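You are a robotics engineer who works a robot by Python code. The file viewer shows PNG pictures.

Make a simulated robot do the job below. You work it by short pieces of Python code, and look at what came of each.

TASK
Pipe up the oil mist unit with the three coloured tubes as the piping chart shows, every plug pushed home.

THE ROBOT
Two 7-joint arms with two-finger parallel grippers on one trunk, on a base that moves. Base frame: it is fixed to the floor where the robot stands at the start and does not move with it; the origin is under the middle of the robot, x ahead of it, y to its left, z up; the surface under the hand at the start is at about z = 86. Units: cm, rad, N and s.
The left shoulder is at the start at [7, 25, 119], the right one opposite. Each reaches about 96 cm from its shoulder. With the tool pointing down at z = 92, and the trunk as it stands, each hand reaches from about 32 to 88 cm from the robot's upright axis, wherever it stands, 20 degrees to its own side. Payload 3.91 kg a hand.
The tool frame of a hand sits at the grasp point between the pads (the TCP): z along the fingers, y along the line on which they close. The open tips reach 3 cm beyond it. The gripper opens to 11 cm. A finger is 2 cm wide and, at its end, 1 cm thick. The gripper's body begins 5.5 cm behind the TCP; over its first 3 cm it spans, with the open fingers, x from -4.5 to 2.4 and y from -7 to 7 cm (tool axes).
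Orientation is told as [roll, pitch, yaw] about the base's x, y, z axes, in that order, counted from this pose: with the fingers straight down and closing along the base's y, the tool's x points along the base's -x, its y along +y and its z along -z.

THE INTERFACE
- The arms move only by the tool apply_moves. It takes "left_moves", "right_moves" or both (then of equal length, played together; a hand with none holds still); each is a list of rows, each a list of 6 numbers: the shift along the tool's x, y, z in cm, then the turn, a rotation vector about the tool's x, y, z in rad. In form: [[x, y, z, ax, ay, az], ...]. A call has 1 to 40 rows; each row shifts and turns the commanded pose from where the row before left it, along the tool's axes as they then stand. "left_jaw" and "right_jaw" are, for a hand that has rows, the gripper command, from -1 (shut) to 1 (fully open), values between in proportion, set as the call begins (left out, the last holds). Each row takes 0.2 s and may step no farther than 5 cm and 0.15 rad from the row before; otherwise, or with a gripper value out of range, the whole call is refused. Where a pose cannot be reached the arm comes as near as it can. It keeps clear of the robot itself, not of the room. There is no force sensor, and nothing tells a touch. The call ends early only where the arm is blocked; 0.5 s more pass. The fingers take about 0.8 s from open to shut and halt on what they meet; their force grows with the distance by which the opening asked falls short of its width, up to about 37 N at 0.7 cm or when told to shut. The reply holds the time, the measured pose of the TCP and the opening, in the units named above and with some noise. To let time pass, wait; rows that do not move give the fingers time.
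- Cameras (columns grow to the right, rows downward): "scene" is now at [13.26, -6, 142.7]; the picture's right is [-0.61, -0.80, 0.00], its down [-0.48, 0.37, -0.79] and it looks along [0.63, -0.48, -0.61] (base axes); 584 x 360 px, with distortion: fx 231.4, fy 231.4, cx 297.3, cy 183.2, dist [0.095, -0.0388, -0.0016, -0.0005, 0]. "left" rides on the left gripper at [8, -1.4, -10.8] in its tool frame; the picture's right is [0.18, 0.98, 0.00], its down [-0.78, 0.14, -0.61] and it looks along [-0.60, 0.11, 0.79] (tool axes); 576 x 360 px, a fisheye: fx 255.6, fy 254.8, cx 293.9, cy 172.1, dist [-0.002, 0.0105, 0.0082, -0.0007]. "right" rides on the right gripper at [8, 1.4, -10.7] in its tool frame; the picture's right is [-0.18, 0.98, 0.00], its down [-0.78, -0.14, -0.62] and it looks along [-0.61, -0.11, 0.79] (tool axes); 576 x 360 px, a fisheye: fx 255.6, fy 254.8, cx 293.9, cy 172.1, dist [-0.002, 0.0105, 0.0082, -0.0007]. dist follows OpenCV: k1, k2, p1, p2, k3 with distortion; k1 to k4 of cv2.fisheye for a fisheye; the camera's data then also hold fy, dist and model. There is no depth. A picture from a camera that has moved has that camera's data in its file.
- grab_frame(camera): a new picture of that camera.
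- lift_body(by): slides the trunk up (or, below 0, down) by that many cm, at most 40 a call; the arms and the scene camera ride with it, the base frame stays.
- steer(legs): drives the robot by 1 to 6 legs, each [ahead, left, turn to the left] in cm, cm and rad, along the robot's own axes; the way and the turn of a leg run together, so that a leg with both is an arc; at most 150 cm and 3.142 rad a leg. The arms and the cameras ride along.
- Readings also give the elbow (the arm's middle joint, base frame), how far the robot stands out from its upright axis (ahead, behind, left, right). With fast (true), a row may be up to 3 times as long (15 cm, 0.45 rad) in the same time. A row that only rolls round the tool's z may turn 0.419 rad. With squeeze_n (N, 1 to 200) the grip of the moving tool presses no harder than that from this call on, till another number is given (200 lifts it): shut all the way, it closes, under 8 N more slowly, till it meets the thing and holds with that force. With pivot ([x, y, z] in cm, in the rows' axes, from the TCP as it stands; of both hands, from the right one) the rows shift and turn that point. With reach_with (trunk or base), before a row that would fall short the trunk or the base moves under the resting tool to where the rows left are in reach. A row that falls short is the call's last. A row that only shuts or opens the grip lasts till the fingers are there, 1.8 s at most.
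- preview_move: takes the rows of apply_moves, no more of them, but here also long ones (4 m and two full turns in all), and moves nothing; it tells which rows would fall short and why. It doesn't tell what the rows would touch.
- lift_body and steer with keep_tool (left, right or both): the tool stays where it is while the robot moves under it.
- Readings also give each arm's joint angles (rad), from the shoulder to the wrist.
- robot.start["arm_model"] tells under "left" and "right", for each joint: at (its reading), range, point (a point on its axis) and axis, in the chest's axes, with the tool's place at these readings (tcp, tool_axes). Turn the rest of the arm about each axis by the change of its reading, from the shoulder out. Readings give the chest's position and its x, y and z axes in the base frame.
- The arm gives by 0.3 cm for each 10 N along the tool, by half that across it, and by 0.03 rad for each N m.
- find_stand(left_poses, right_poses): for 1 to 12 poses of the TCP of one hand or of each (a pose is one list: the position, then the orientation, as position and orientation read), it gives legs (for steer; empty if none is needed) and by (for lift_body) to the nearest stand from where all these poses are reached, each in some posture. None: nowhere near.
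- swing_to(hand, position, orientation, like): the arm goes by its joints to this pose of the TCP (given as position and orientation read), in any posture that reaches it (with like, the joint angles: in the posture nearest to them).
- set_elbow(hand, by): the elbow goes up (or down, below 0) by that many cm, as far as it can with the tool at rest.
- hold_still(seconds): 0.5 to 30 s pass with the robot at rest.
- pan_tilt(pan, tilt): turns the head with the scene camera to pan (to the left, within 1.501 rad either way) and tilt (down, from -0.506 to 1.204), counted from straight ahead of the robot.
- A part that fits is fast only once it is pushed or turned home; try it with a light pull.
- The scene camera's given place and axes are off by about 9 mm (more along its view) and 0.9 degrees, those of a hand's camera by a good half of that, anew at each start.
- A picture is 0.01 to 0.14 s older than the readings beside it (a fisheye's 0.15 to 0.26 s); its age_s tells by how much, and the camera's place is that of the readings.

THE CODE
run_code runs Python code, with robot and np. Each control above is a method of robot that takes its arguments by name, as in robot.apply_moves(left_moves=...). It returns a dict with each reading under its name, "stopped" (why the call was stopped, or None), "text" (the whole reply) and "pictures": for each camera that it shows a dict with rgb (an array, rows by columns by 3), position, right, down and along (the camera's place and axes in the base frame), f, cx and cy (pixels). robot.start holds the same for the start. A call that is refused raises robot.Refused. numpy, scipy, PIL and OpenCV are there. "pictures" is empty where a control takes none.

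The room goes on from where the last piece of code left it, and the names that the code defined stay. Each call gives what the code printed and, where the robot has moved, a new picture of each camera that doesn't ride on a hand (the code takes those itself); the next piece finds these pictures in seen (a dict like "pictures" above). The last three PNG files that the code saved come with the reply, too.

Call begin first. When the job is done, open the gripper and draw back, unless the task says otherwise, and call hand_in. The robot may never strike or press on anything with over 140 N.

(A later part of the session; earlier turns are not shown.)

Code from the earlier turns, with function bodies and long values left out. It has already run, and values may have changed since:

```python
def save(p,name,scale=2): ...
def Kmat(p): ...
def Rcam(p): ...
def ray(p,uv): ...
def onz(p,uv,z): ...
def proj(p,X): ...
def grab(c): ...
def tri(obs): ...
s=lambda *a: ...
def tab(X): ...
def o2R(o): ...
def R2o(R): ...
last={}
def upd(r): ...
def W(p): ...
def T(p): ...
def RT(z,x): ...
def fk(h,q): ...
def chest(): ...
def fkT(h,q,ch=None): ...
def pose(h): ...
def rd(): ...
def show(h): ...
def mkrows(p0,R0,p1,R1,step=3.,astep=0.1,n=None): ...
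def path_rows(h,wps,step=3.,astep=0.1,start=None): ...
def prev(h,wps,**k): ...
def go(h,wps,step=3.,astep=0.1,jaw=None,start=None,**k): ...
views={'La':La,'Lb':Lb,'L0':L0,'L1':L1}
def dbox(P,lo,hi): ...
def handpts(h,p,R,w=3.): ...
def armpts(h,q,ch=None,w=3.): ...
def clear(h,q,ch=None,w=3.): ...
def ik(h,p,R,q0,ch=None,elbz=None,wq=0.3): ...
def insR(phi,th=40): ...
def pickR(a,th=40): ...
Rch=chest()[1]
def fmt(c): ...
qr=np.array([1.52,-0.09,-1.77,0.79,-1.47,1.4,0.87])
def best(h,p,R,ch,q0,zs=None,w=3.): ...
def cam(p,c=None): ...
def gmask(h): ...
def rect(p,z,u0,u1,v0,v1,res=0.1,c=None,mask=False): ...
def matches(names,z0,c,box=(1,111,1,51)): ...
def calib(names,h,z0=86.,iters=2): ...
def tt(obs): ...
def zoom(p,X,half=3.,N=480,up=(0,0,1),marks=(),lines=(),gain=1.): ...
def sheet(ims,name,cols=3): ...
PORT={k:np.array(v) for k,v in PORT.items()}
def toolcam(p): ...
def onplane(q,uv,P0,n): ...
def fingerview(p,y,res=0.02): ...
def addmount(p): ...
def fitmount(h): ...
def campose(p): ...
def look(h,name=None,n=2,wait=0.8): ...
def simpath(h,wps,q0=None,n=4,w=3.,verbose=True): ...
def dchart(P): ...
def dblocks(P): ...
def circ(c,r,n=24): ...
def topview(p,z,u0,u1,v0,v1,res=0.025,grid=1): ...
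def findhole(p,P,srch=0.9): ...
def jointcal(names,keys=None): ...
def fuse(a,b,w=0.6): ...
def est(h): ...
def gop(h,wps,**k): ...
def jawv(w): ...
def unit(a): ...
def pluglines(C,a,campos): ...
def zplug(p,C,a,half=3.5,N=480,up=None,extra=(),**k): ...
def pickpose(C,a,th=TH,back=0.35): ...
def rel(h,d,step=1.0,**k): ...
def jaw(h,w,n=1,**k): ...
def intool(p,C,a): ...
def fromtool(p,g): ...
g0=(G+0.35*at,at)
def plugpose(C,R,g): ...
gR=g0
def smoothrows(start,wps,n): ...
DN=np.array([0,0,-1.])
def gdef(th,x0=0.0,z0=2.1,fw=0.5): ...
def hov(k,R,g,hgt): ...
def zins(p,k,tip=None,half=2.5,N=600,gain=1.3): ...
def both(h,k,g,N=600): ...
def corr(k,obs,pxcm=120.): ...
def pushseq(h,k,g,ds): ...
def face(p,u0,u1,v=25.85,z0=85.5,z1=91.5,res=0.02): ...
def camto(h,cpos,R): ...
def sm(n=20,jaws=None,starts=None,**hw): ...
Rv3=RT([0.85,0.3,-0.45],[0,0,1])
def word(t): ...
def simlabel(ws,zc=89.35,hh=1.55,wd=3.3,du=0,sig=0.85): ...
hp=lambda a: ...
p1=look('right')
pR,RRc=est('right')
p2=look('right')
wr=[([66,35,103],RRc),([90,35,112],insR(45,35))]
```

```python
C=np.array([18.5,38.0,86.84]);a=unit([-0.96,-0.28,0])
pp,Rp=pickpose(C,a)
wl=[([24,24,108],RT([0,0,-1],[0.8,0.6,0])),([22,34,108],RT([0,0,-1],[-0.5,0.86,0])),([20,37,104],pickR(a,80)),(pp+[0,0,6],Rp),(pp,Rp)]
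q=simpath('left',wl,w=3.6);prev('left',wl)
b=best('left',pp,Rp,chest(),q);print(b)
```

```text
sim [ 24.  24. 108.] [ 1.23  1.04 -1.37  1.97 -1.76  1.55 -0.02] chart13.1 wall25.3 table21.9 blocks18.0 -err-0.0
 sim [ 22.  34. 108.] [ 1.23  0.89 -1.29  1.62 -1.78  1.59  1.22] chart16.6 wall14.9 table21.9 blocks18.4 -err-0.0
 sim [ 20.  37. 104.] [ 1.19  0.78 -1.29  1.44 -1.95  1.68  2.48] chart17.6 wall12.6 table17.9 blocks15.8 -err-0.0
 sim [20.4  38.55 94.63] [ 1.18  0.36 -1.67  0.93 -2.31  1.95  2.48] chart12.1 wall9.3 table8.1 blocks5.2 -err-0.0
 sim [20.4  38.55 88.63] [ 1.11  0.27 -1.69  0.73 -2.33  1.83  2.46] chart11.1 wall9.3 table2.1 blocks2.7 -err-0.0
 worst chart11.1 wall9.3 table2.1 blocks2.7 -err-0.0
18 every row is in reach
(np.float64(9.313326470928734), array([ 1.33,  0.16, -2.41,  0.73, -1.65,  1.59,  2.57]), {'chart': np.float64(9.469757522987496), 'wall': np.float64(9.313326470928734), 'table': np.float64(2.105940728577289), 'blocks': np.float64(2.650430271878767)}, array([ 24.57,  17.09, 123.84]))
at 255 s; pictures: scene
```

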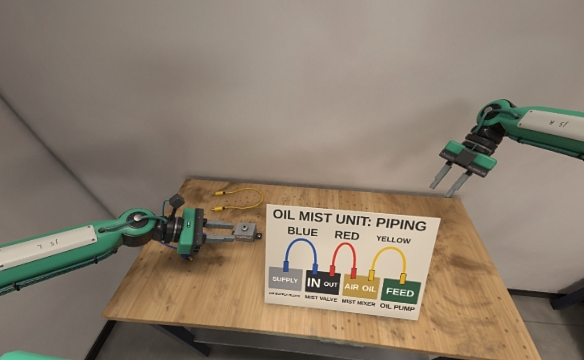

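```python
ok=sm(24,left=wl[:1],jaws={'left':3.6}) and sm(36,left=wl[1:3])
if ok:
    p0=look('left','Ly0')
    ok=sm(20,left=[wl[3],(pp+[0,0,3],Rp)])
p=look('left','Ly1');print(p['pose'][0],pp)
sheet([zplug(q,C,a,3.5,600) for q in(p0,p)],'a.png');save(p,'b.png',2)
```

```text
left p [ 23.69  24.09 108.  ] z [ 0.01 -0.   -1.  ] x [0.8 0.6 0. ] w 3.6 q [ 1.22  1.06 -1.34  1.98 -1.76  1.56 -0.03] elb [ -3.91  -1.24 128.11] t 261.6
    chart13.5 wall25.8 table22.1 blocks18.3
NOT MOVED: needs 42 rows
[ 23.92  24.09 107.84] [20.4  38.55 88.63]
Traceback (most recent call last):
  File "code58", line 7, in <module>
    sheet([zplug(q,C,a,3.5,600) for q in(p0,p)],'a.png');save(p,'b.png',2)
                                         ^^
NameError: name 'p0' is not defined
at 262 s; pictures: scene
```

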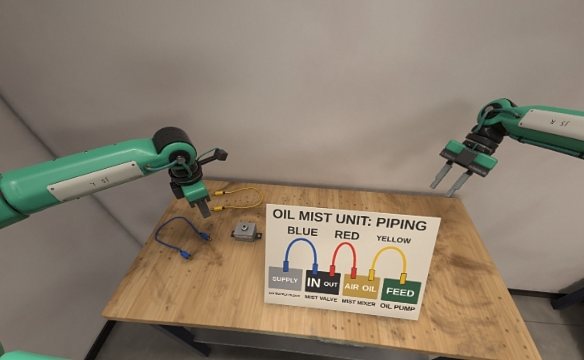

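```python
ok=sm(20,left=wl[1:2]) and sm(20,left=wl[2:3])
p0=look('left','Ly0')
if ok: ok=sm(20,left=[wl[3],(pp+[0,0,3],Rp)])
p=look('left','Ly1');print(p['pose'][0],pp)
sheet([zplug(q,C,a,3.5,600) for q in(p0,p)],'a.png');save(p,'b.png',2)
```

```text
left p [ 22.01  33.89 107.92] z [-0.01  0.   -1.  ] x [-0.5   0.86  0.  ] w 3.6 q [ 1.21  0.9  -1.26  1.64 -1.8   1.61  1.23] elb [ -0.38   3.94 126.06] t 266.9
    chart16.5 wall15.4 table22.1 blocks18.5
left p [ 20.08  36.99 104.14] z [-0.16 -0.05 -0.98] x [-0.94 -0.28  0.17] w 3.6 q [ 1.17  0.79 -1.26  1.46 -1.95  1.7   2.48] elb [  2.76   6.53 123.97] t 271.2
    chart17.6 wall12.9 table18.2 blocks16.1
left p [20.34 38.65 91.71] z [-0.79 -0.23 -0.57] x [-0.55 -0.16  0.82] w 3.6 q [ 1.16  0.35 -1.72  0.89 -2.29  1.89  2.5 ] elb [ 18.3   14.03 119.58] t 276.1
    chart12.1 wall9.5 table5.4 blocks3.2
[20.4  38.58 91.63] [20.4  38.55 88.63]
at 277 s; pictures: scene, a.png, b.png
```

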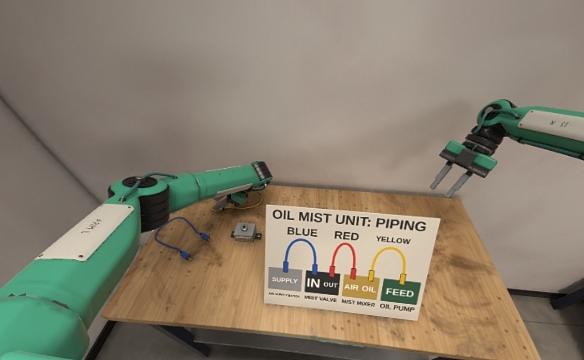

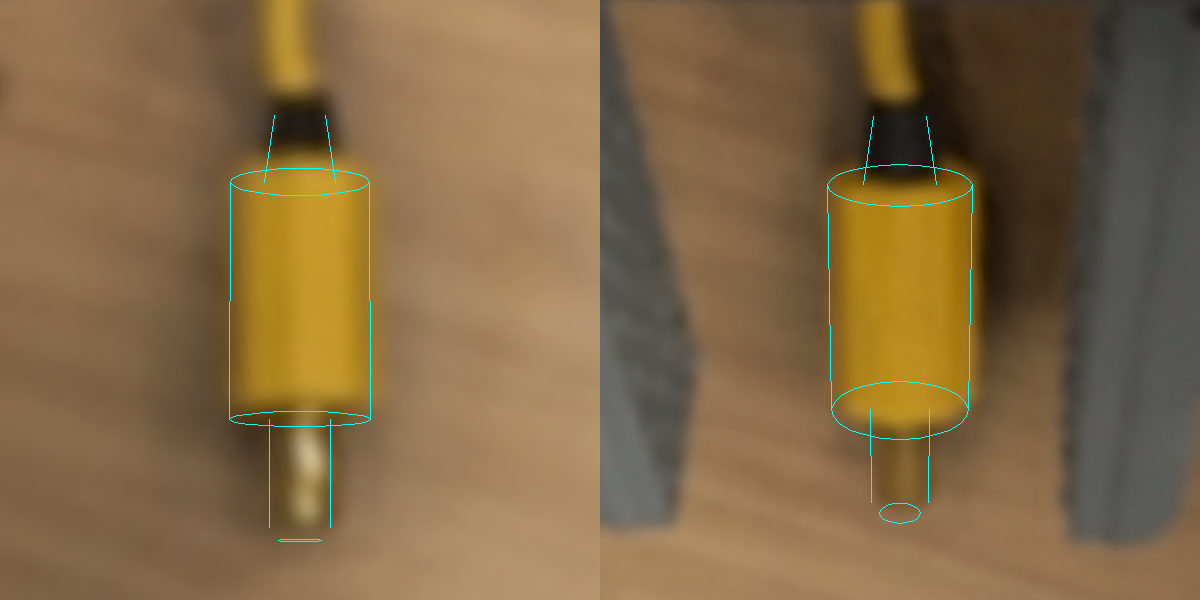

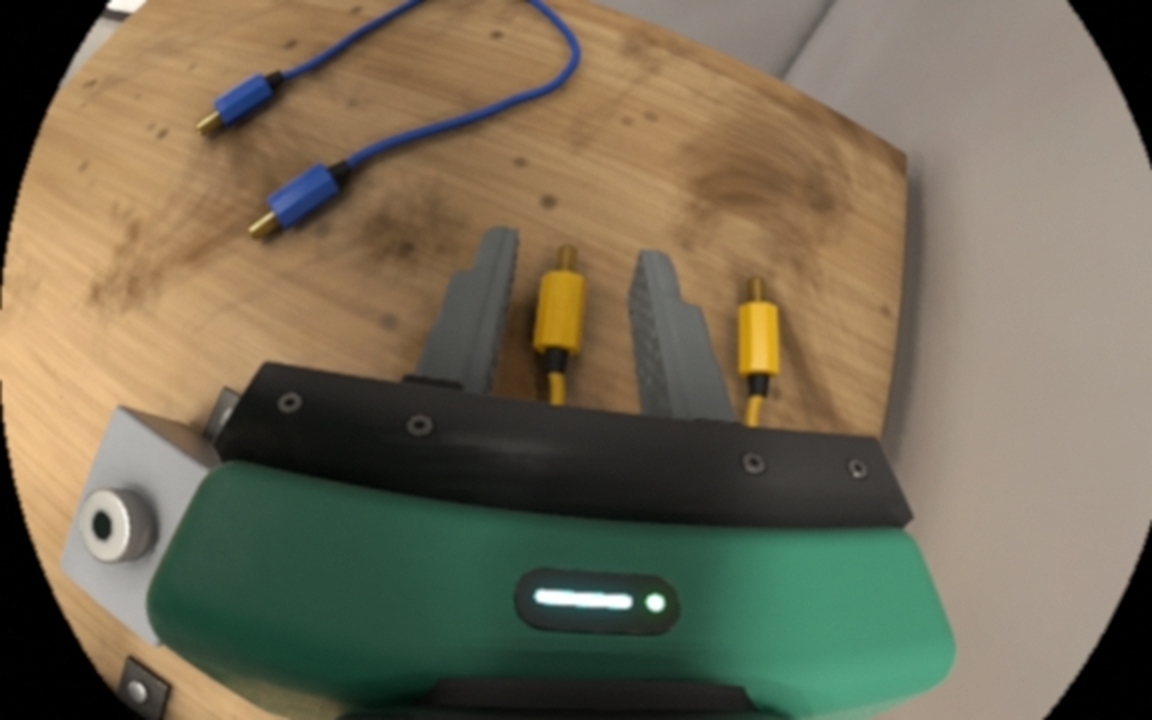

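```python
i1=zplug(p,C,a,3.5,600);q_,uv=i1.back(305,288);C=onz(q_,uv,86.84)[0];print(C)
pp,Rp=pickpose(C,a)
go('left',[(pp+[0,0,0.6],Rp)],start=fuse(p['pose'],p['pose_rd']),step=0.6);p1=look('left','Ly2')
dz=pp[2]-fuse(p1['pose'],p1['pose_rd'])[0][2];print(dz)
rel('left',[0,0,max(dz,-0.7)],step=0.3);pb=look('left','Ly3')
jaw('left',0);p=look('left','Ly4')
rel('left',[0,0,4],step=1.0);p2=look('left','Ly5')
print(intool(pb,C,a),g0)
sheet([zplug(q,*fromtool(q,g0),3,480) for q in(pb,p,p2)],'a.png')
```

```text
[18.66 37.99 86.84]
left p [20.48 38.48 89.09] z [-0.79 -0.23 -0.57] x [-0.55 -0.16  0.82] w 3.6 q [ 1.13  0.31 -1.72  0.81 -2.3   1.84  2.5 ] elb [ 19.47  13.85 118.1 ] t 278.4
-0.4941265718094314
left p [20.42 38.59 88.55] z [-0.79 -0.23 -0.57] x [-0.55 -0.16  0.82] w 3.6 q [ 1.12  0.3  -1.72  0.79 -2.3   1.83  2.49] elb [ 19.88  13.82 117.81] t 280.1
width 1.53
left p [20.32 38.61 92.63] z [-0.79 -0.23 -0.57] x [-0.55 -0.16  0.82] w 1.52 q [ 1.19  0.37 -1.71  0.93 -2.28  1.92  2.5 ] elb [ 17.16  14.14 119.32] t 283.6
(array([-0.41, -0.07,  2.57]), array([ 0.57, -0.  ,  0.82])) (array([-0.33,  0.  ,  2.65]), array([0.57, 0.  , 0.82]))
at 284 s; pictures: scene, a.png
```

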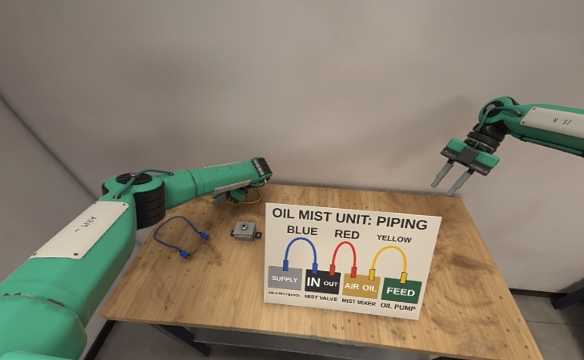

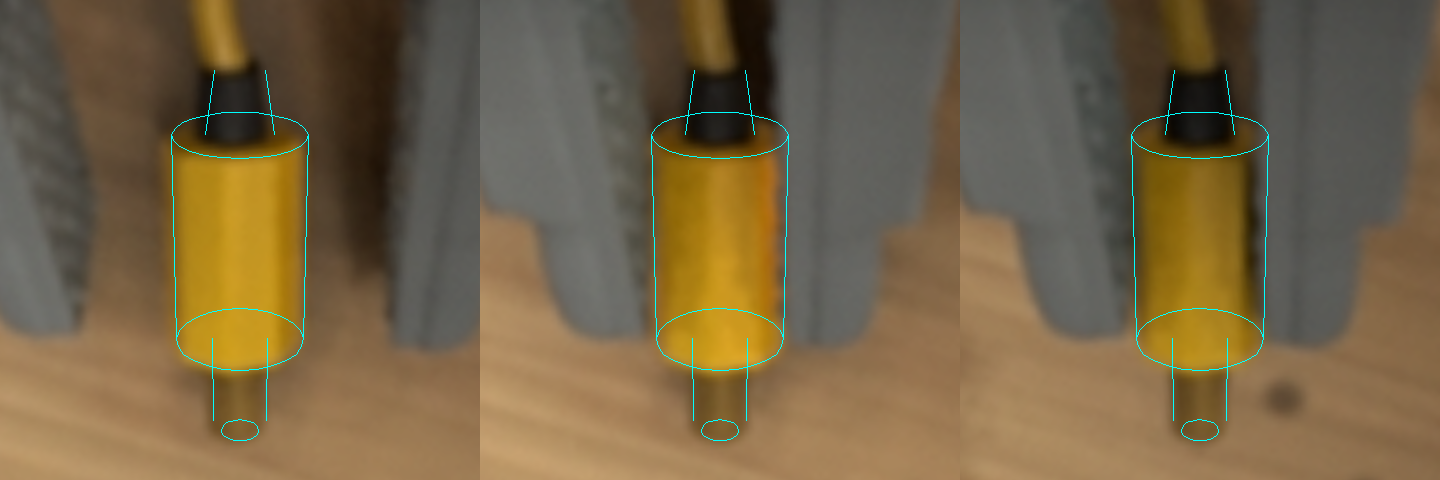

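```python
gL=g0
wl=[([19,39,106],pickR(a,80)),([17,39,118],insR(-100,15)),([17,38,128.5],insR(-70,35))]
simpath('left',wl);prev('left',wl)
```

```text
sim [ 19.  39. 106.] [ 1.26  0.77 -1.32  1.38 -1.91  1.69  2.43] chart19.7 wall10.6 table19.9 blocks18.6 -err-0.0
 sim [ 17.  39. 118.] [ 1.3   0.91 -1.09  1.39 -1.56  1.65  2.2 ] chart27.2 wall11.6 table31.9 blocks30.2 -err-0.0
 sim [ 17.   38.  128.5] [ 1.42  0.82 -0.98  1.12 -1.23  1.96  1.68] chart33.3 wall10.6 table38.5 blocks40.2 -err-0.0
 worst chart14.6 wall9.6 table9.9 blocks7.7 -err-0.0
8 every row is in reach
at 284 s; pictures: scene
```

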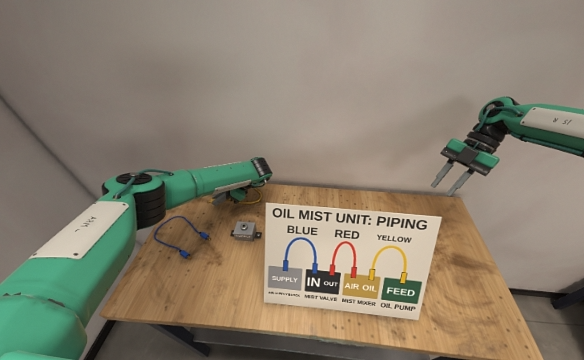

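```python
ok=sm(24,left=wl[:1]);s0=grab('scene')
ok=ok and sm(40,left=wl[1:])
upd(robot.hold_still(seconds=3));s1=grab('scene');pl=look('left',wait=0);pr=look('right',wait=0)
sheet([zoom(s0,[22,38,100],22,600),zoom(s1,[22,36,112],24,600),zoom(pl,fromtool(pl,gL)[0],4,600),zoom(pr,[22,36,108],24,600)],'a.png',2)
```

```text
left p [ 19.07  39.08 105.93] z [-0.17 -0.05 -0.98] x [-0.95 -0.27  0.17] w 1.52 q [ 1.25  0.78 -1.3   1.4  -1.92  1.7   2.44] elb [  3.34   7.79 125.3 ] t 289.6
    chart19.5 wall10.9 table20.2 blocks19.0
left p [ 16.78  38.03 128.57] z [ 0.54 -0.2  -0.82] x [-0.77  0.27 -0.57] w 1.52 q [ 1.52  0.87 -1.18  1.13 -1.12  1.89  1.66] elb [  0.47   6.35 133.26] t 297.7
    chart33.6 wall10.9 table40.9 blocks40.5
at 301 s; pictures: scene, a.png
```

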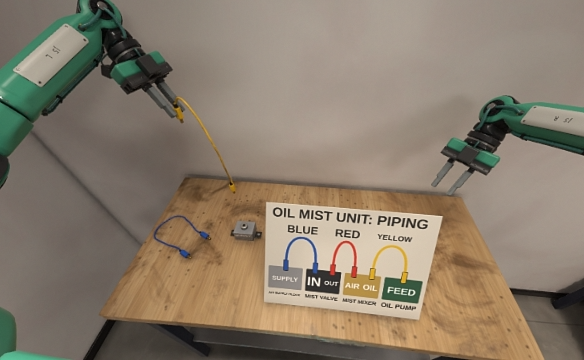

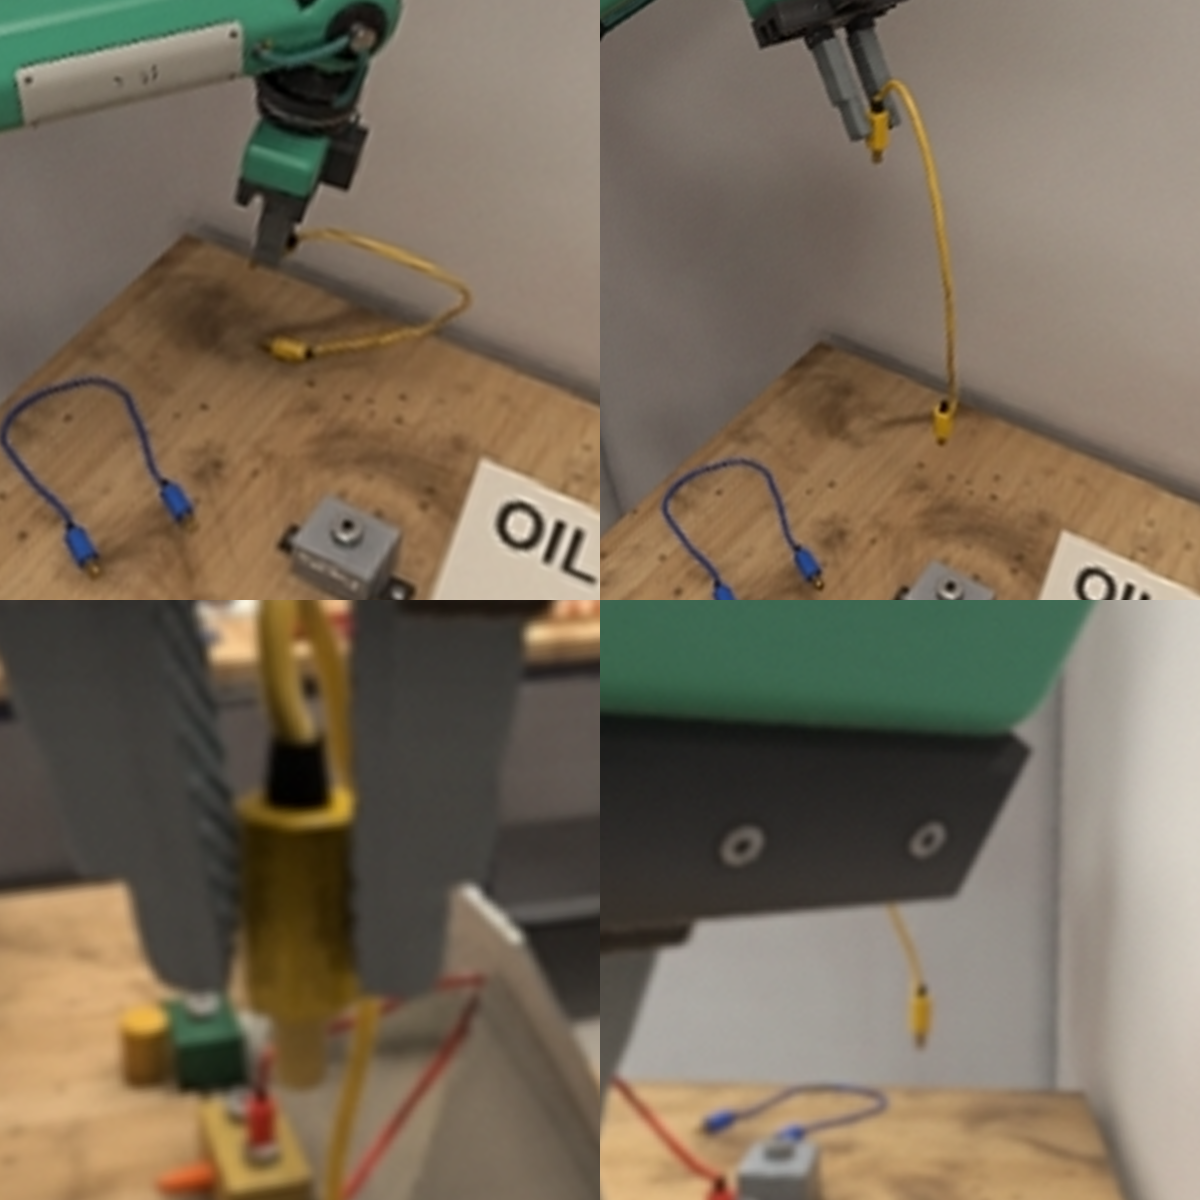

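```python
iA=zoom(s1,[22,36,112],24,600);iB=zoom(pr,[22,36,108],24,600)
X,e=tri([iA.back(343,420),iB.back(321,415)]);Ch,_=fromtool(pl,gL);print(X,e,X-Ch)
for cu in(66,72):
  ch=(np.array([cu,-27.4,133.6]),Rch)
  for h,k,phis in[('left','OIL',(-10,-25)),('right','FEED',(30,45))]:
    for phi in phis:
        R=insR(phi,35);p_=plugpose(PORT[k]+[0,0,1.4],R,g0)
        b=best(h,p_,R,ch,qr,zs=133.6+np.arange(-10,6,5))
        print(cu,h,k,phi,*((b[1],b[3],fmt(b[2])) if b else ['none']))
```

```text
[25.39 37.79 99.28] [0.19 0.19] [  6.86   0.36 -27.32]
66 left OIL -10 [ 1.61 -0.04 -2.48  1.   -0.42  1.29  0.7 ] [ 43.65  19.02 133.56] chart7.0 wall11.9 table8.8 blocks4.2
66 left OIL -25 [ 1.61  0.07 -2.4   1.1  -0.44  1.17  0.93] [ 39.38  19.09 133.58] chart6.4 wall12.9 table8.8 blocks4.2
66 right FEED 30 [ 1.61  0.35 -2.33  1.25 -0.6   1.16  0.95] [103.15  17.34 133.59] chart5.2 wall13.4 table8.8 blocks4.2
66 right FEED 45 [ 1.61  0.44 -2.3   1.35 -0.6   1.01  1.15] [106.59  16.06 133.59] chart4.8 wall15.4 table8.8 blocks4.2
72 left OIL -10 [ 1.61  0.11 -2.41  1.09 -0.56  1.3   0.71] [ 43.72  18.99 133.58] chart7.0 wall11.9 table8.8 blocks4.2
72 left OIL -25 [ 1.61  0.21 -2.36  1.18 -0.54  1.18  0.91] [ 39.99  18.52 133.58] chart6.4 wall12.9 table8.8 blocks4.2
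72 right FEED 30 [ 1.61  0.23 -2.35  1.21 -0.53  1.13  0.99] [104.47  18.54 133.59] chart5.2 wall13.4 table8.8 blocks4.2
72 right FEED 45 [ 1.61  0.33 -2.3   1.32 -0.55  0.97  1.2 ] [108.18  17.64 133.59] chart4.8 wall15.4 table8.8 blocks4.2
at 301 s; pictures: none, as the robot has not moved
```

```python
r=upd(robot.steer(legs=[[0,-14,0]]));rd();print(chest()[0]);show('left');show('right')
upd(robot.hold_still(seconds=2))
wl=[([60,37,129],insR(-68,35)),([73,34,128.5],insR(-66,35))]
simpath('left',wl)
sm(36,left=wl)
wr=[([94,35,106],insR(45,35))]
simpath('right',wr);sm(12,right=wr,jaws={'right':7})
upd(robot.hold_still(seconds=3));s1=grab('scene');pl=look('left','Ly6',wait=0);pr=look('right','Ry6',wait=0)
save(pr,'a.png',2);save(pl,'b.png',2)
```

```text
[ 68.89 -27.36 133.95]
left p [ 30.95  38.19 128.56] z [ 0.54 -0.2  -0.82] x [-0.77  0.28 -0.57] w 1.52 q [ 1.52  0.87 -1.18  1.13 -1.11  1.89  1.66] elb [ 14.81   6.55 133.31] t 307.1
right p [104.05  34.96 111.95] z [-0.41 -0.41 -0.82] x [ 0.58  0.58 -0.58] w 3.06 q [ 1.8   0.78 -2.17  1.2  -0.71  1.54  1.  ] elb [120.66   7.96 139.52] t 307.1
 sim [ 60.  37. 129.] [ 1.53  0.51 -1.22  1.33 -1.14  1.61  2.09] chart20.1 wall11.4 table40.7 blocks37.5 -err-0.0
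 sim [ 73.   34.  128.5] [ 1.55  0.3  -1.25  1.33 -1.18  1.5   2.22] chart16.4 wall14.2 table41.0 blocks37.1 -err-0.0
 worst chart16.4 wall11.0 table40.4 blocks37.1 -err-0.0
left p [ 73.05  33.86 128.35] z [ 0.52 -0.23 -0.82] x [-0.75  0.33 -0.57] w 1.52 q [ 1.55  0.3  -1.25  1.35 -1.18  1.5   2.24] elb [ 33.64  17.84 133.79] t 317.2
    chart16.5 wall14.7 table41.1 blocks37.2
 sim [ 94.  35. 106.] [ 1.69  0.64 -2.15  1.23 -0.69  1.36  1.09] chart15.3 wall10.1 table19.7 blocks19.3 -err-0.0
 worst chart15.3 wall10.1 table19.7 blocks19.3 -err-0.0
right p [ 93.8   34.75 106.02] z [-0.41 -0.41 -0.82] x [ 0.58  0.58 -0.58] w 6.94 q [ 1.69  0.65 -2.13  1.26 -0.71  1.36  1.12] elb [116.92  11.67 136.94] t 320.8
    chart14.8 wall10.7 table20.2 blocks18.8
at 324 s; pictures: scene, a.png, b.png
```

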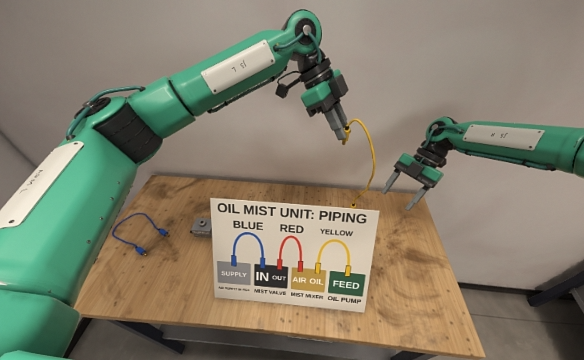

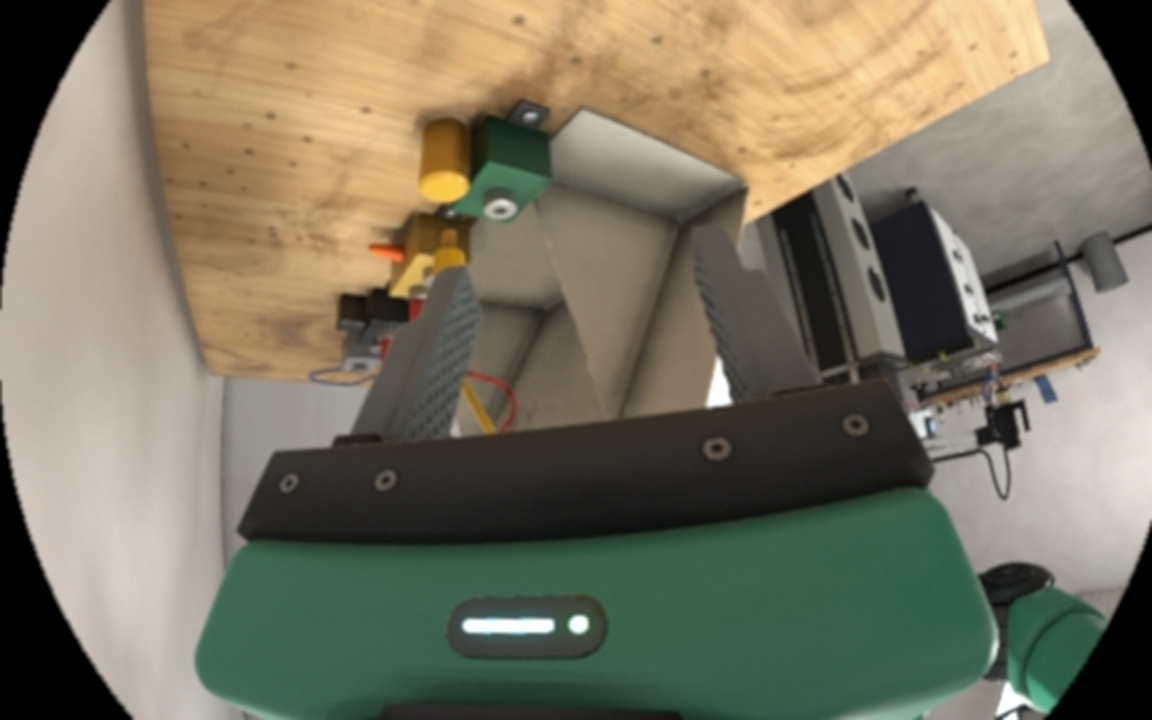

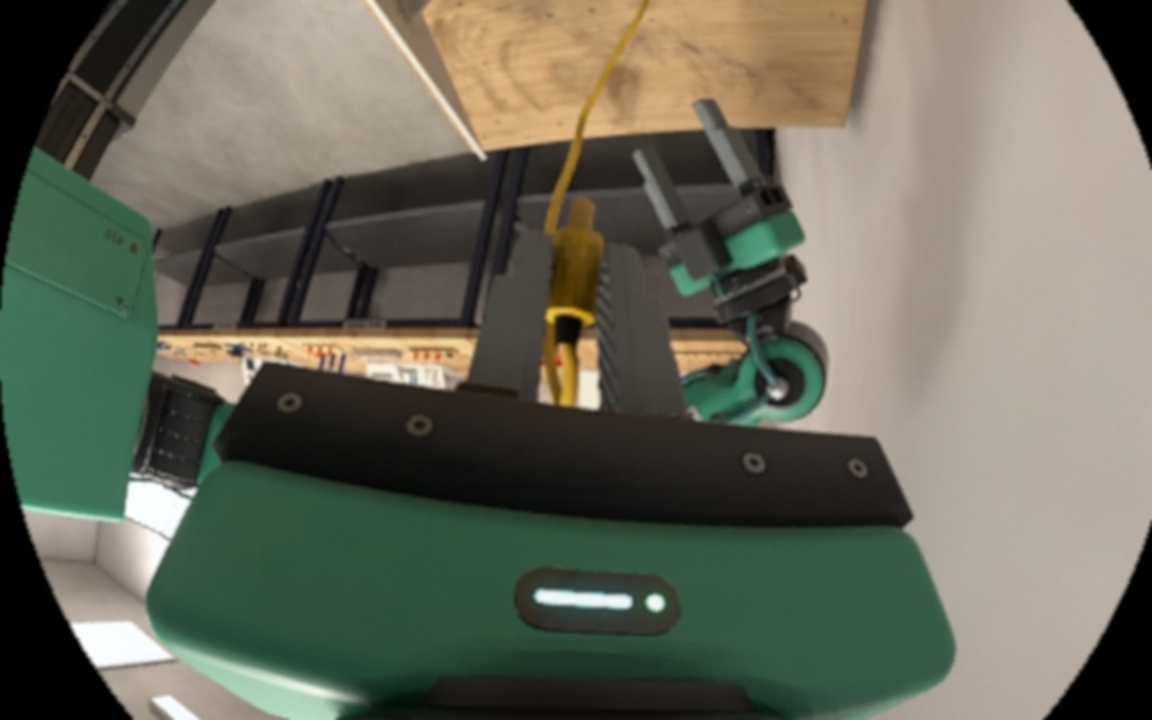

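```python
X,e=tri([(cam(pr),(449/2,268/2)),(cam(s1,np.zeros(6)),(353,209))]);print(X,e)
gR=(np.array([-0.25,0,2.55]),g0[1].copy())
RR=insR(45,35);bR=unit([RR[0,0],RR[1,0],0]);yR=RR[:,1]
pg=plugpose(X,RR,gR)
w1=(pg+bR*5+yR*5+[0,0,1],RR);w2=(pg+bR*4.5-yR*3.5+[0,0,1],RR)
simpath('right',[w1,w2],w=11)
```

```text
[81.   33.13 98.16] [0.27 0.27]
 sim [ 89.25  34.31 101.11] [ 1.6   0.56 -2.13  1.23 -0.71  1.27  1.13] chart12.0 wall10.8 table14.8 blocks11.9 -err-0.0
 sim [ 82.88  39.96 101.11] [ 1.54  0.35 -2.08  0.93 -0.66  1.36  1.11] chart13.4 wall5.1 table14.8 blocks12.3 -err-0.0
 worst chart11.8 wall5.1 table14.8 blocks11.9 -err-0.0
at 324 s; pictures: none, as the robot has not moved
```

```python
sm(12,right=[w1],jaws={'right':11});p1=look('right','Ry7')
sm(12,right=[w2]);p2=look('right','Ry8')
i1=zplug(p1,X,DN,4,600,gain=1.3);i2=zplug(p2,X,DN,4,600,gain=1.3);sheet([i1,i2],'a.png')
```

```text
right p [ 89.31  34.42 101.03] z [-0.4  -0.4  -0.82] x [ 0.58  0.58 -0.57] w 10.97 q [ 1.62  0.56 -2.15  1.25 -0.7   1.25  1.14] elb [113.72  13.37 134.37] t 326.9
    chart11.7 wall11.1 table15.0 blocks11.9
right p [ 82.91  39.89 101.26] z [-0.4  -0.4  -0.82] x [ 0.58  0.58 -0.57] w 10.97 q [ 1.56  0.36 -2.1   0.97 -0.66  1.34  1.13] elb [106.32  17.06 132.53] t 330.5
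    chart12.9 wall5.5 table15.2 blocks12.5
at 331 s; pictures: scene, a.png
```

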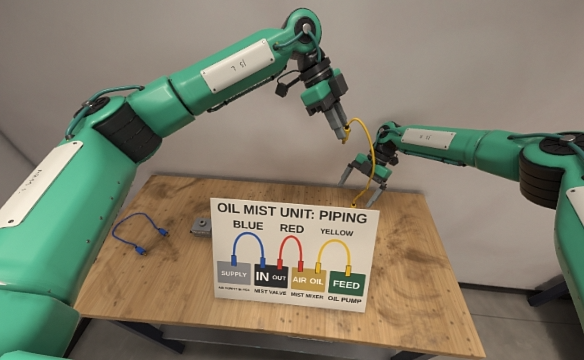

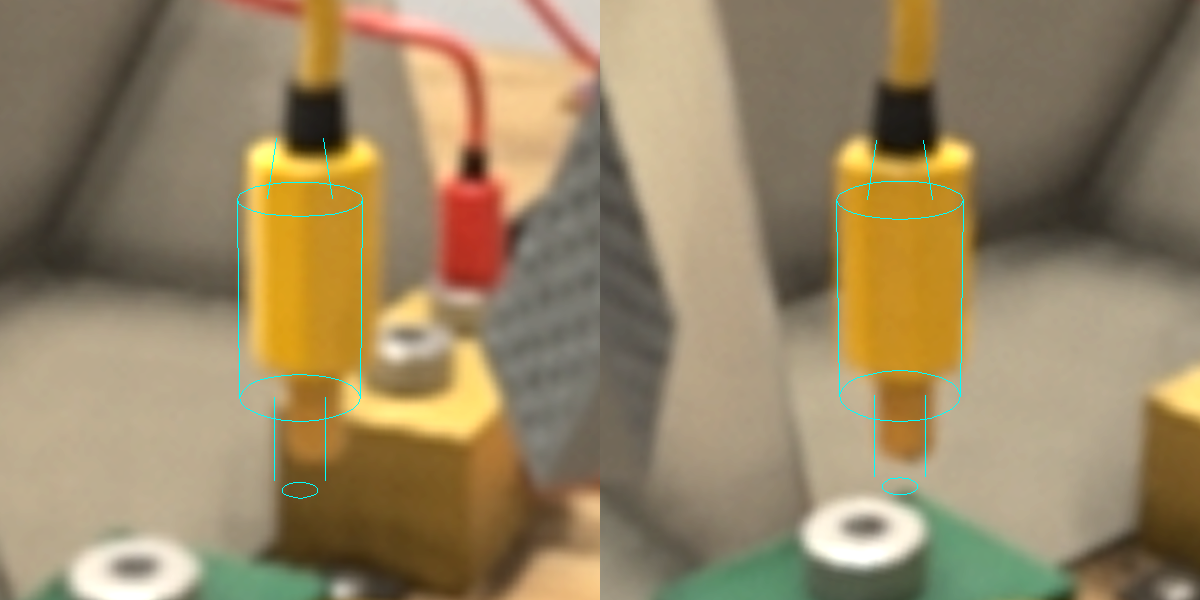

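```python
def regtri(obs):
    # obs: (zoom image, plug px, port name, port px): shift each camera so that its port ray meets the known port
    o=[]
    for im,px,k,pk in obs:
        q,uv=im.back(*px);_,uk=im.back(*pk);d=ray(q,uk)[0];v=PORT[k]-q['position'];sh=v-d*(v@d);q=dict(q);q['position']=q['position']+sh;print('shift',sh);o.append((q,uv))
    return tri(o)
print(tri([i1.back(316,259),i2.back(306,259)]))
X,e=regtri([(i1,(316,259),'FEED',(133,567)),(i2,(306,259),'FEED',(264,526))]);print(X,e)
pg=plugpose(X,RR,gR)
sm(10,right=[(pg+bR*4,RR)]);jaw('right',4.5);p1=look('right','Ry9')
sm(10,right=[(pg,RR)]);p2=look('right','Ry10')
sheet([zplug(p1,X,DN,4,600,gain=1.3),zplug(p2,*fromtool(p2,gR),4,600,gain=1.3)],'a.png')
```

```text
(array([81.15, 33.43, 98.84]), array([0.02, 0.02]))
shift [-0.08  0.02  0.11]
shift [-0.07 -0.02  0.1 ]
[81.13 33.48 98.98] [0.02 0.02]
right p [ 85.18  37.44 100.92] z [-0.41 -0.4  -0.82] x [ 0.58  0.58 -0.58] w 10.97 q [ 1.58  0.45 -2.11  1.1  -0.68  1.29  1.14] elb [109.68  16.07 133.12] t 333.4
    chart11.5 wall8.0 table15.0 blocks12.6
width 4.55
right p [ 82.32  34.52 100.98] z [-0.41 -0.41 -0.82] x [ 0.58  0.58 -0.57] w 4.55 q [ 1.59  0.45 -2.12  1.23 -0.7   1.2   1.22] elb [110.07  16.02 134.29] t 337.5
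    chart7.9 wall10.9 table15.1 blocks10.7
at 338 s; pictures: scene, a.png
```

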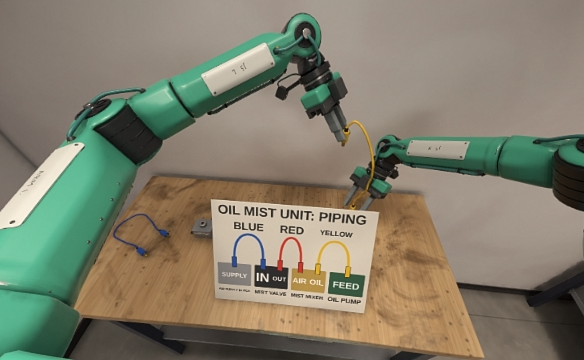

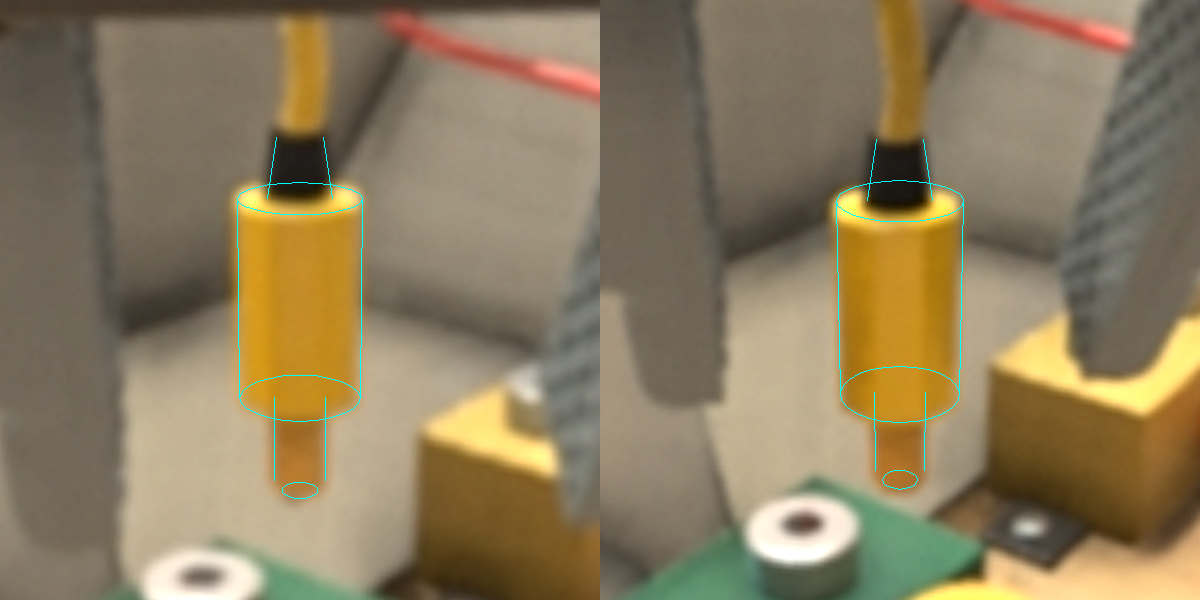

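```python
jaw('right',2.2);jaw('right',0);p2=look('right','Ry11')
RL=insR(-15,35)
wl=[(plugpose([68,33,116],insR(-40,35),gL),insR(-40,35)),(plugpose([66,32.5,108],insR(-25,35),gL),insR(-25,35)),(plugpose([65.5,31.5,100],RL,gL),RL)]
simpath('left',wl)
ok=sm(26,left=wl[:2])
if ok: upd(robot.set_elbow(hand='left',by=6));show('left');print(fmt(clear('left',last['left_joint angles'])))
pl=look('left','Ly12');save(pl,'b.png',2)
sheet([zplug(p2,*fromtool(p2,gR),4,600,gain=1.3)],'a.png')
```

```text
width 2.23
width 1.53
 sim [ 66.85  34.37 117.98] [ 1.4   0.32 -1.3   1.22 -1.18  1.7   1.65] chart11.1 wall10.1 table31.7 blocks27.2 -err-0.0
 sim [ 65.24  34.12 109.98] [ 1.33  0.27 -1.37  1.11 -1.25  1.76  1.32] chart7.7 wall8.8 table23.7 blocks19.3 -err-0.0
 sim [ 65.04  33.23 101.98] [ 1.25  0.22 -1.44  1.02 -1.33  1.76  1.08] chart3.3 wall9.1 table15.7 blocks11.3 -err-0.0
 worst chart3.3 wall8.8 table15.7 blocks11.3 -err-0.0
left p [ 65.14  34.01 109.98] z [ 0.25 -0.52 -0.82] x [-0.35  0.74 -0.57] w 1.52 q [ 1.33  0.29 -1.37  1.15 -1.25  1.75  1.33] elb [ 34.27  16.84 125.62] t 346.5
    chart8.0 wall9.4 table24.0 blocks19.6
left p [ 65.31  34.15 110.1 ] z [ 0.24 -0.52 -0.82] x [-0.34  0.74 -0.57] w 1.52 q [ 1.51  0.29 -1.68  1.15 -0.99  1.6   1.26] elb [ 34.51  17.97 131.32] t 347.5
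chart9.4 wall9.3 table24.1 blocks19.6
at 348 s; pictures: scene, b.png, a.png
```

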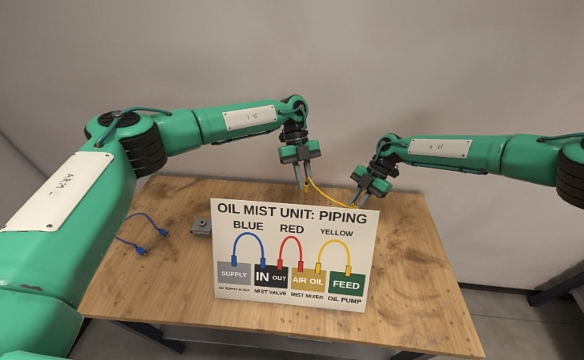

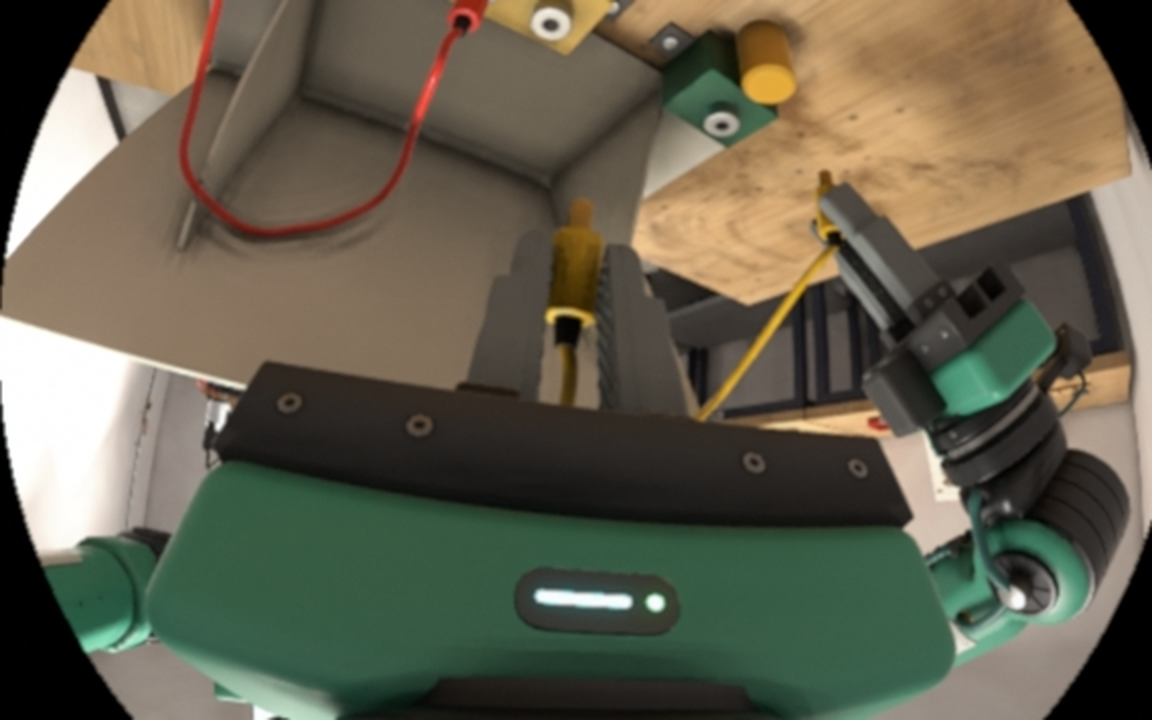

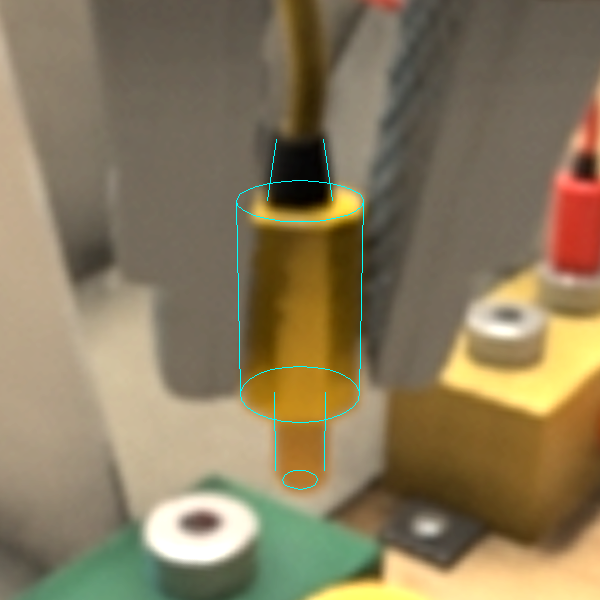

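```python
upd(robot.set_elbow(hand='left',by=5));show('left')
wl=[(plugpose([65.5,31.5,100],RL,gL),RL)]
simpath('left',wl);sm(14,left=wl)
pl=look('left','Ly13');pr=look('right','Ry13',wait=0);s1=grab('scene')
iA=zplug(pl,*fromtool(pr,gR),4,480,gain=1.2);iB=zplug(pr,*fromtool(pr,gR),4,480,gain=1.2)
sheet([iA,iB,zplug(pr,*fromtool(pl,gL),4,480,gain=1.2)],'a.png');save(pl,'b.png',2);zoom(s1,[72,25,110],16,600).save('c.png')
```

```text
left p [ 65.27  34.15 110.14] z [ 0.24 -0.52 -0.82] x [-0.34  0.74 -0.57] w 1.52 q [ 1.64  0.26 -1.95  1.14 -0.78  1.48  1.16] elb [ 35.36  18.16 136.69] t 349.4
 sim [ 65.04  33.23 101.98] [ 1.51  0.18 -1.99  1.02 -0.85  1.5   0.95] chart9.0 wall9.1 table15.7 blocks11.3 -err-0.0
 worst chart8.3 wall9.1 table15.7 blocks11.3 -err-0.0
left p [ 64.97  33.24 101.95] z [ 0.15 -0.55 -0.82] x [-0.21  0.79 -0.57] w 1.52 q [ 1.51  0.19 -1.99  1.04 -0.87  1.5   0.96] elb [ 38.49  18.72 131.68] t 352.2
    chart8.7 wall9.5 table15.6 blocks11.2
at 353 s; pictures: scene, a.png, b.png, c.png
```

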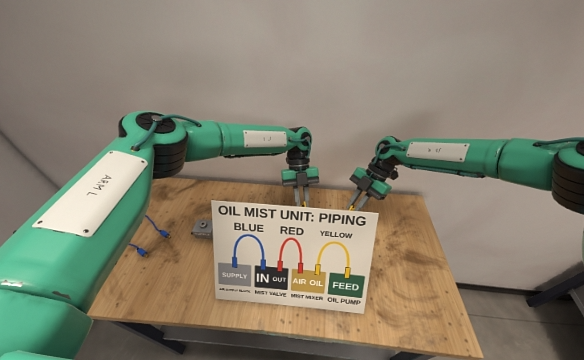

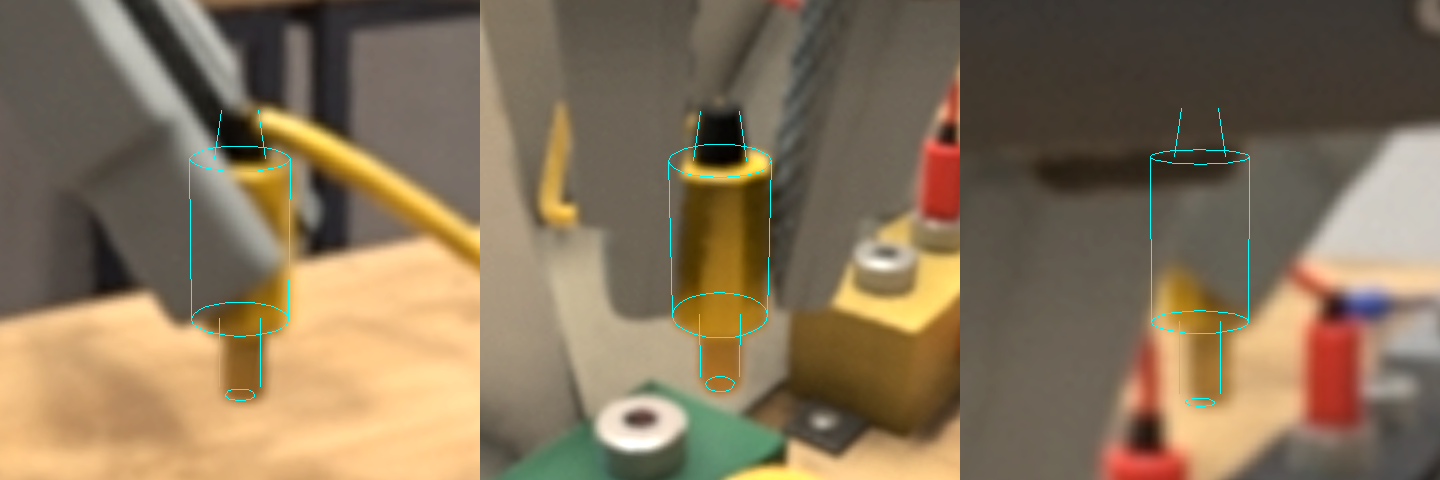

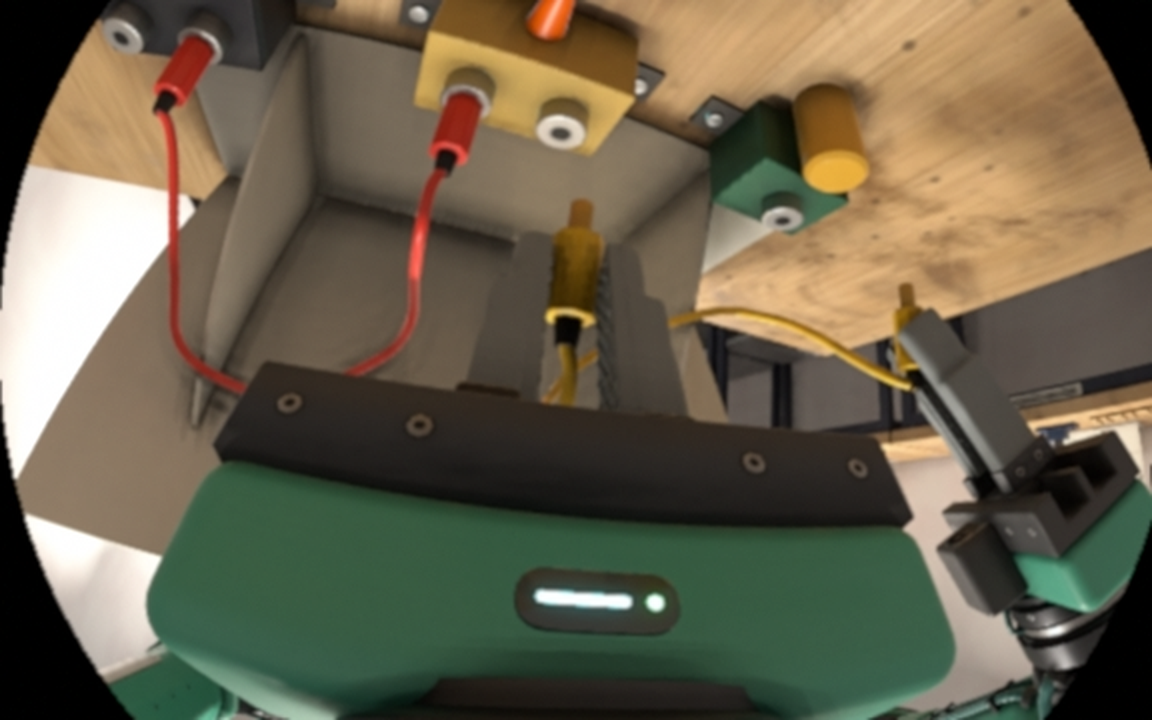

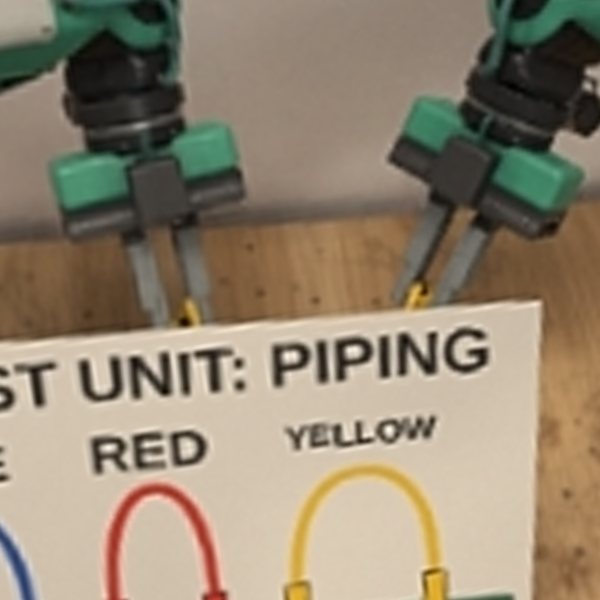

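```python
gR=(gR[0]+0.08*gR[1],gR[1])
RLh=insR(-25,35)
wl=[(plugpose([64,32,111],RLh,gL),RLh)]
RR=insR(40,35)
wr=[hov('FEED',RR,gR,3.0),hov('FEED',RR,gR,0.8)]
simpath('left',wl);simpath('right',wr)
ok=sm(14,left=wl) and sm(18,right=wr)
pl,pr,ims=both('right','FEED',gR)
sheet(ims,'a.png');save(pl,'b.png',2)
```

```text
sim [ 63.24  33.62 112.98] [ 1.67  0.31 -1.93  1.18 -0.77  1.52  1.17] chart9.3 wall9.3 table26.7 blocks22.2 -err-0.0
 worst chart8.1 wall9.3 table18.4 blocks14.0 -err-0.0
 sim [78.97 29.74 99.51] [ 1.57  0.44 -2.12  1.35 -0.76  1.14  1.25] chart4.8 wall14.7 table13.2 blocks8.6 -err-0.0
 sim [78.97 29.74 97.31] [ 1.53  0.42 -2.12  1.32 -0.76  1.12  1.23] chart5.1 wall14.7 table11.0 blocks6.4 -err-0.0
 worst chart4.8 wall12.0 table11.0 blocks6.4 -err-0.0
left p [ 63.2   33.72 113.11] z [ 0.24 -0.52 -0.82] x [-0.34  0.74 -0.57] w 1.52 q [ 1.67  0.32 -1.93  1.2  -0.79  1.51  1.18] elb [ 33.12  17.54 138.29] t 356.1
    chart9.4 wall9.7 table27.1 blocks22.6
right p [78.86 29.73 97.27] z [-0.37 -0.44 -0.82] x [ 0.53  0.62 -0.57] w 1.53 q [ 1.52  0.43 -2.12  1.33 -0.78  1.11  1.24] elb [108.93  15.8  132.95] t 359.8
    chart5.3 wall15.1 table11.4 blocks6.8
tip-port [-0.14  0.04  0.82] [-0. -0. -1.]
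at 361 s; pictures: scene, a.png, b.png
```

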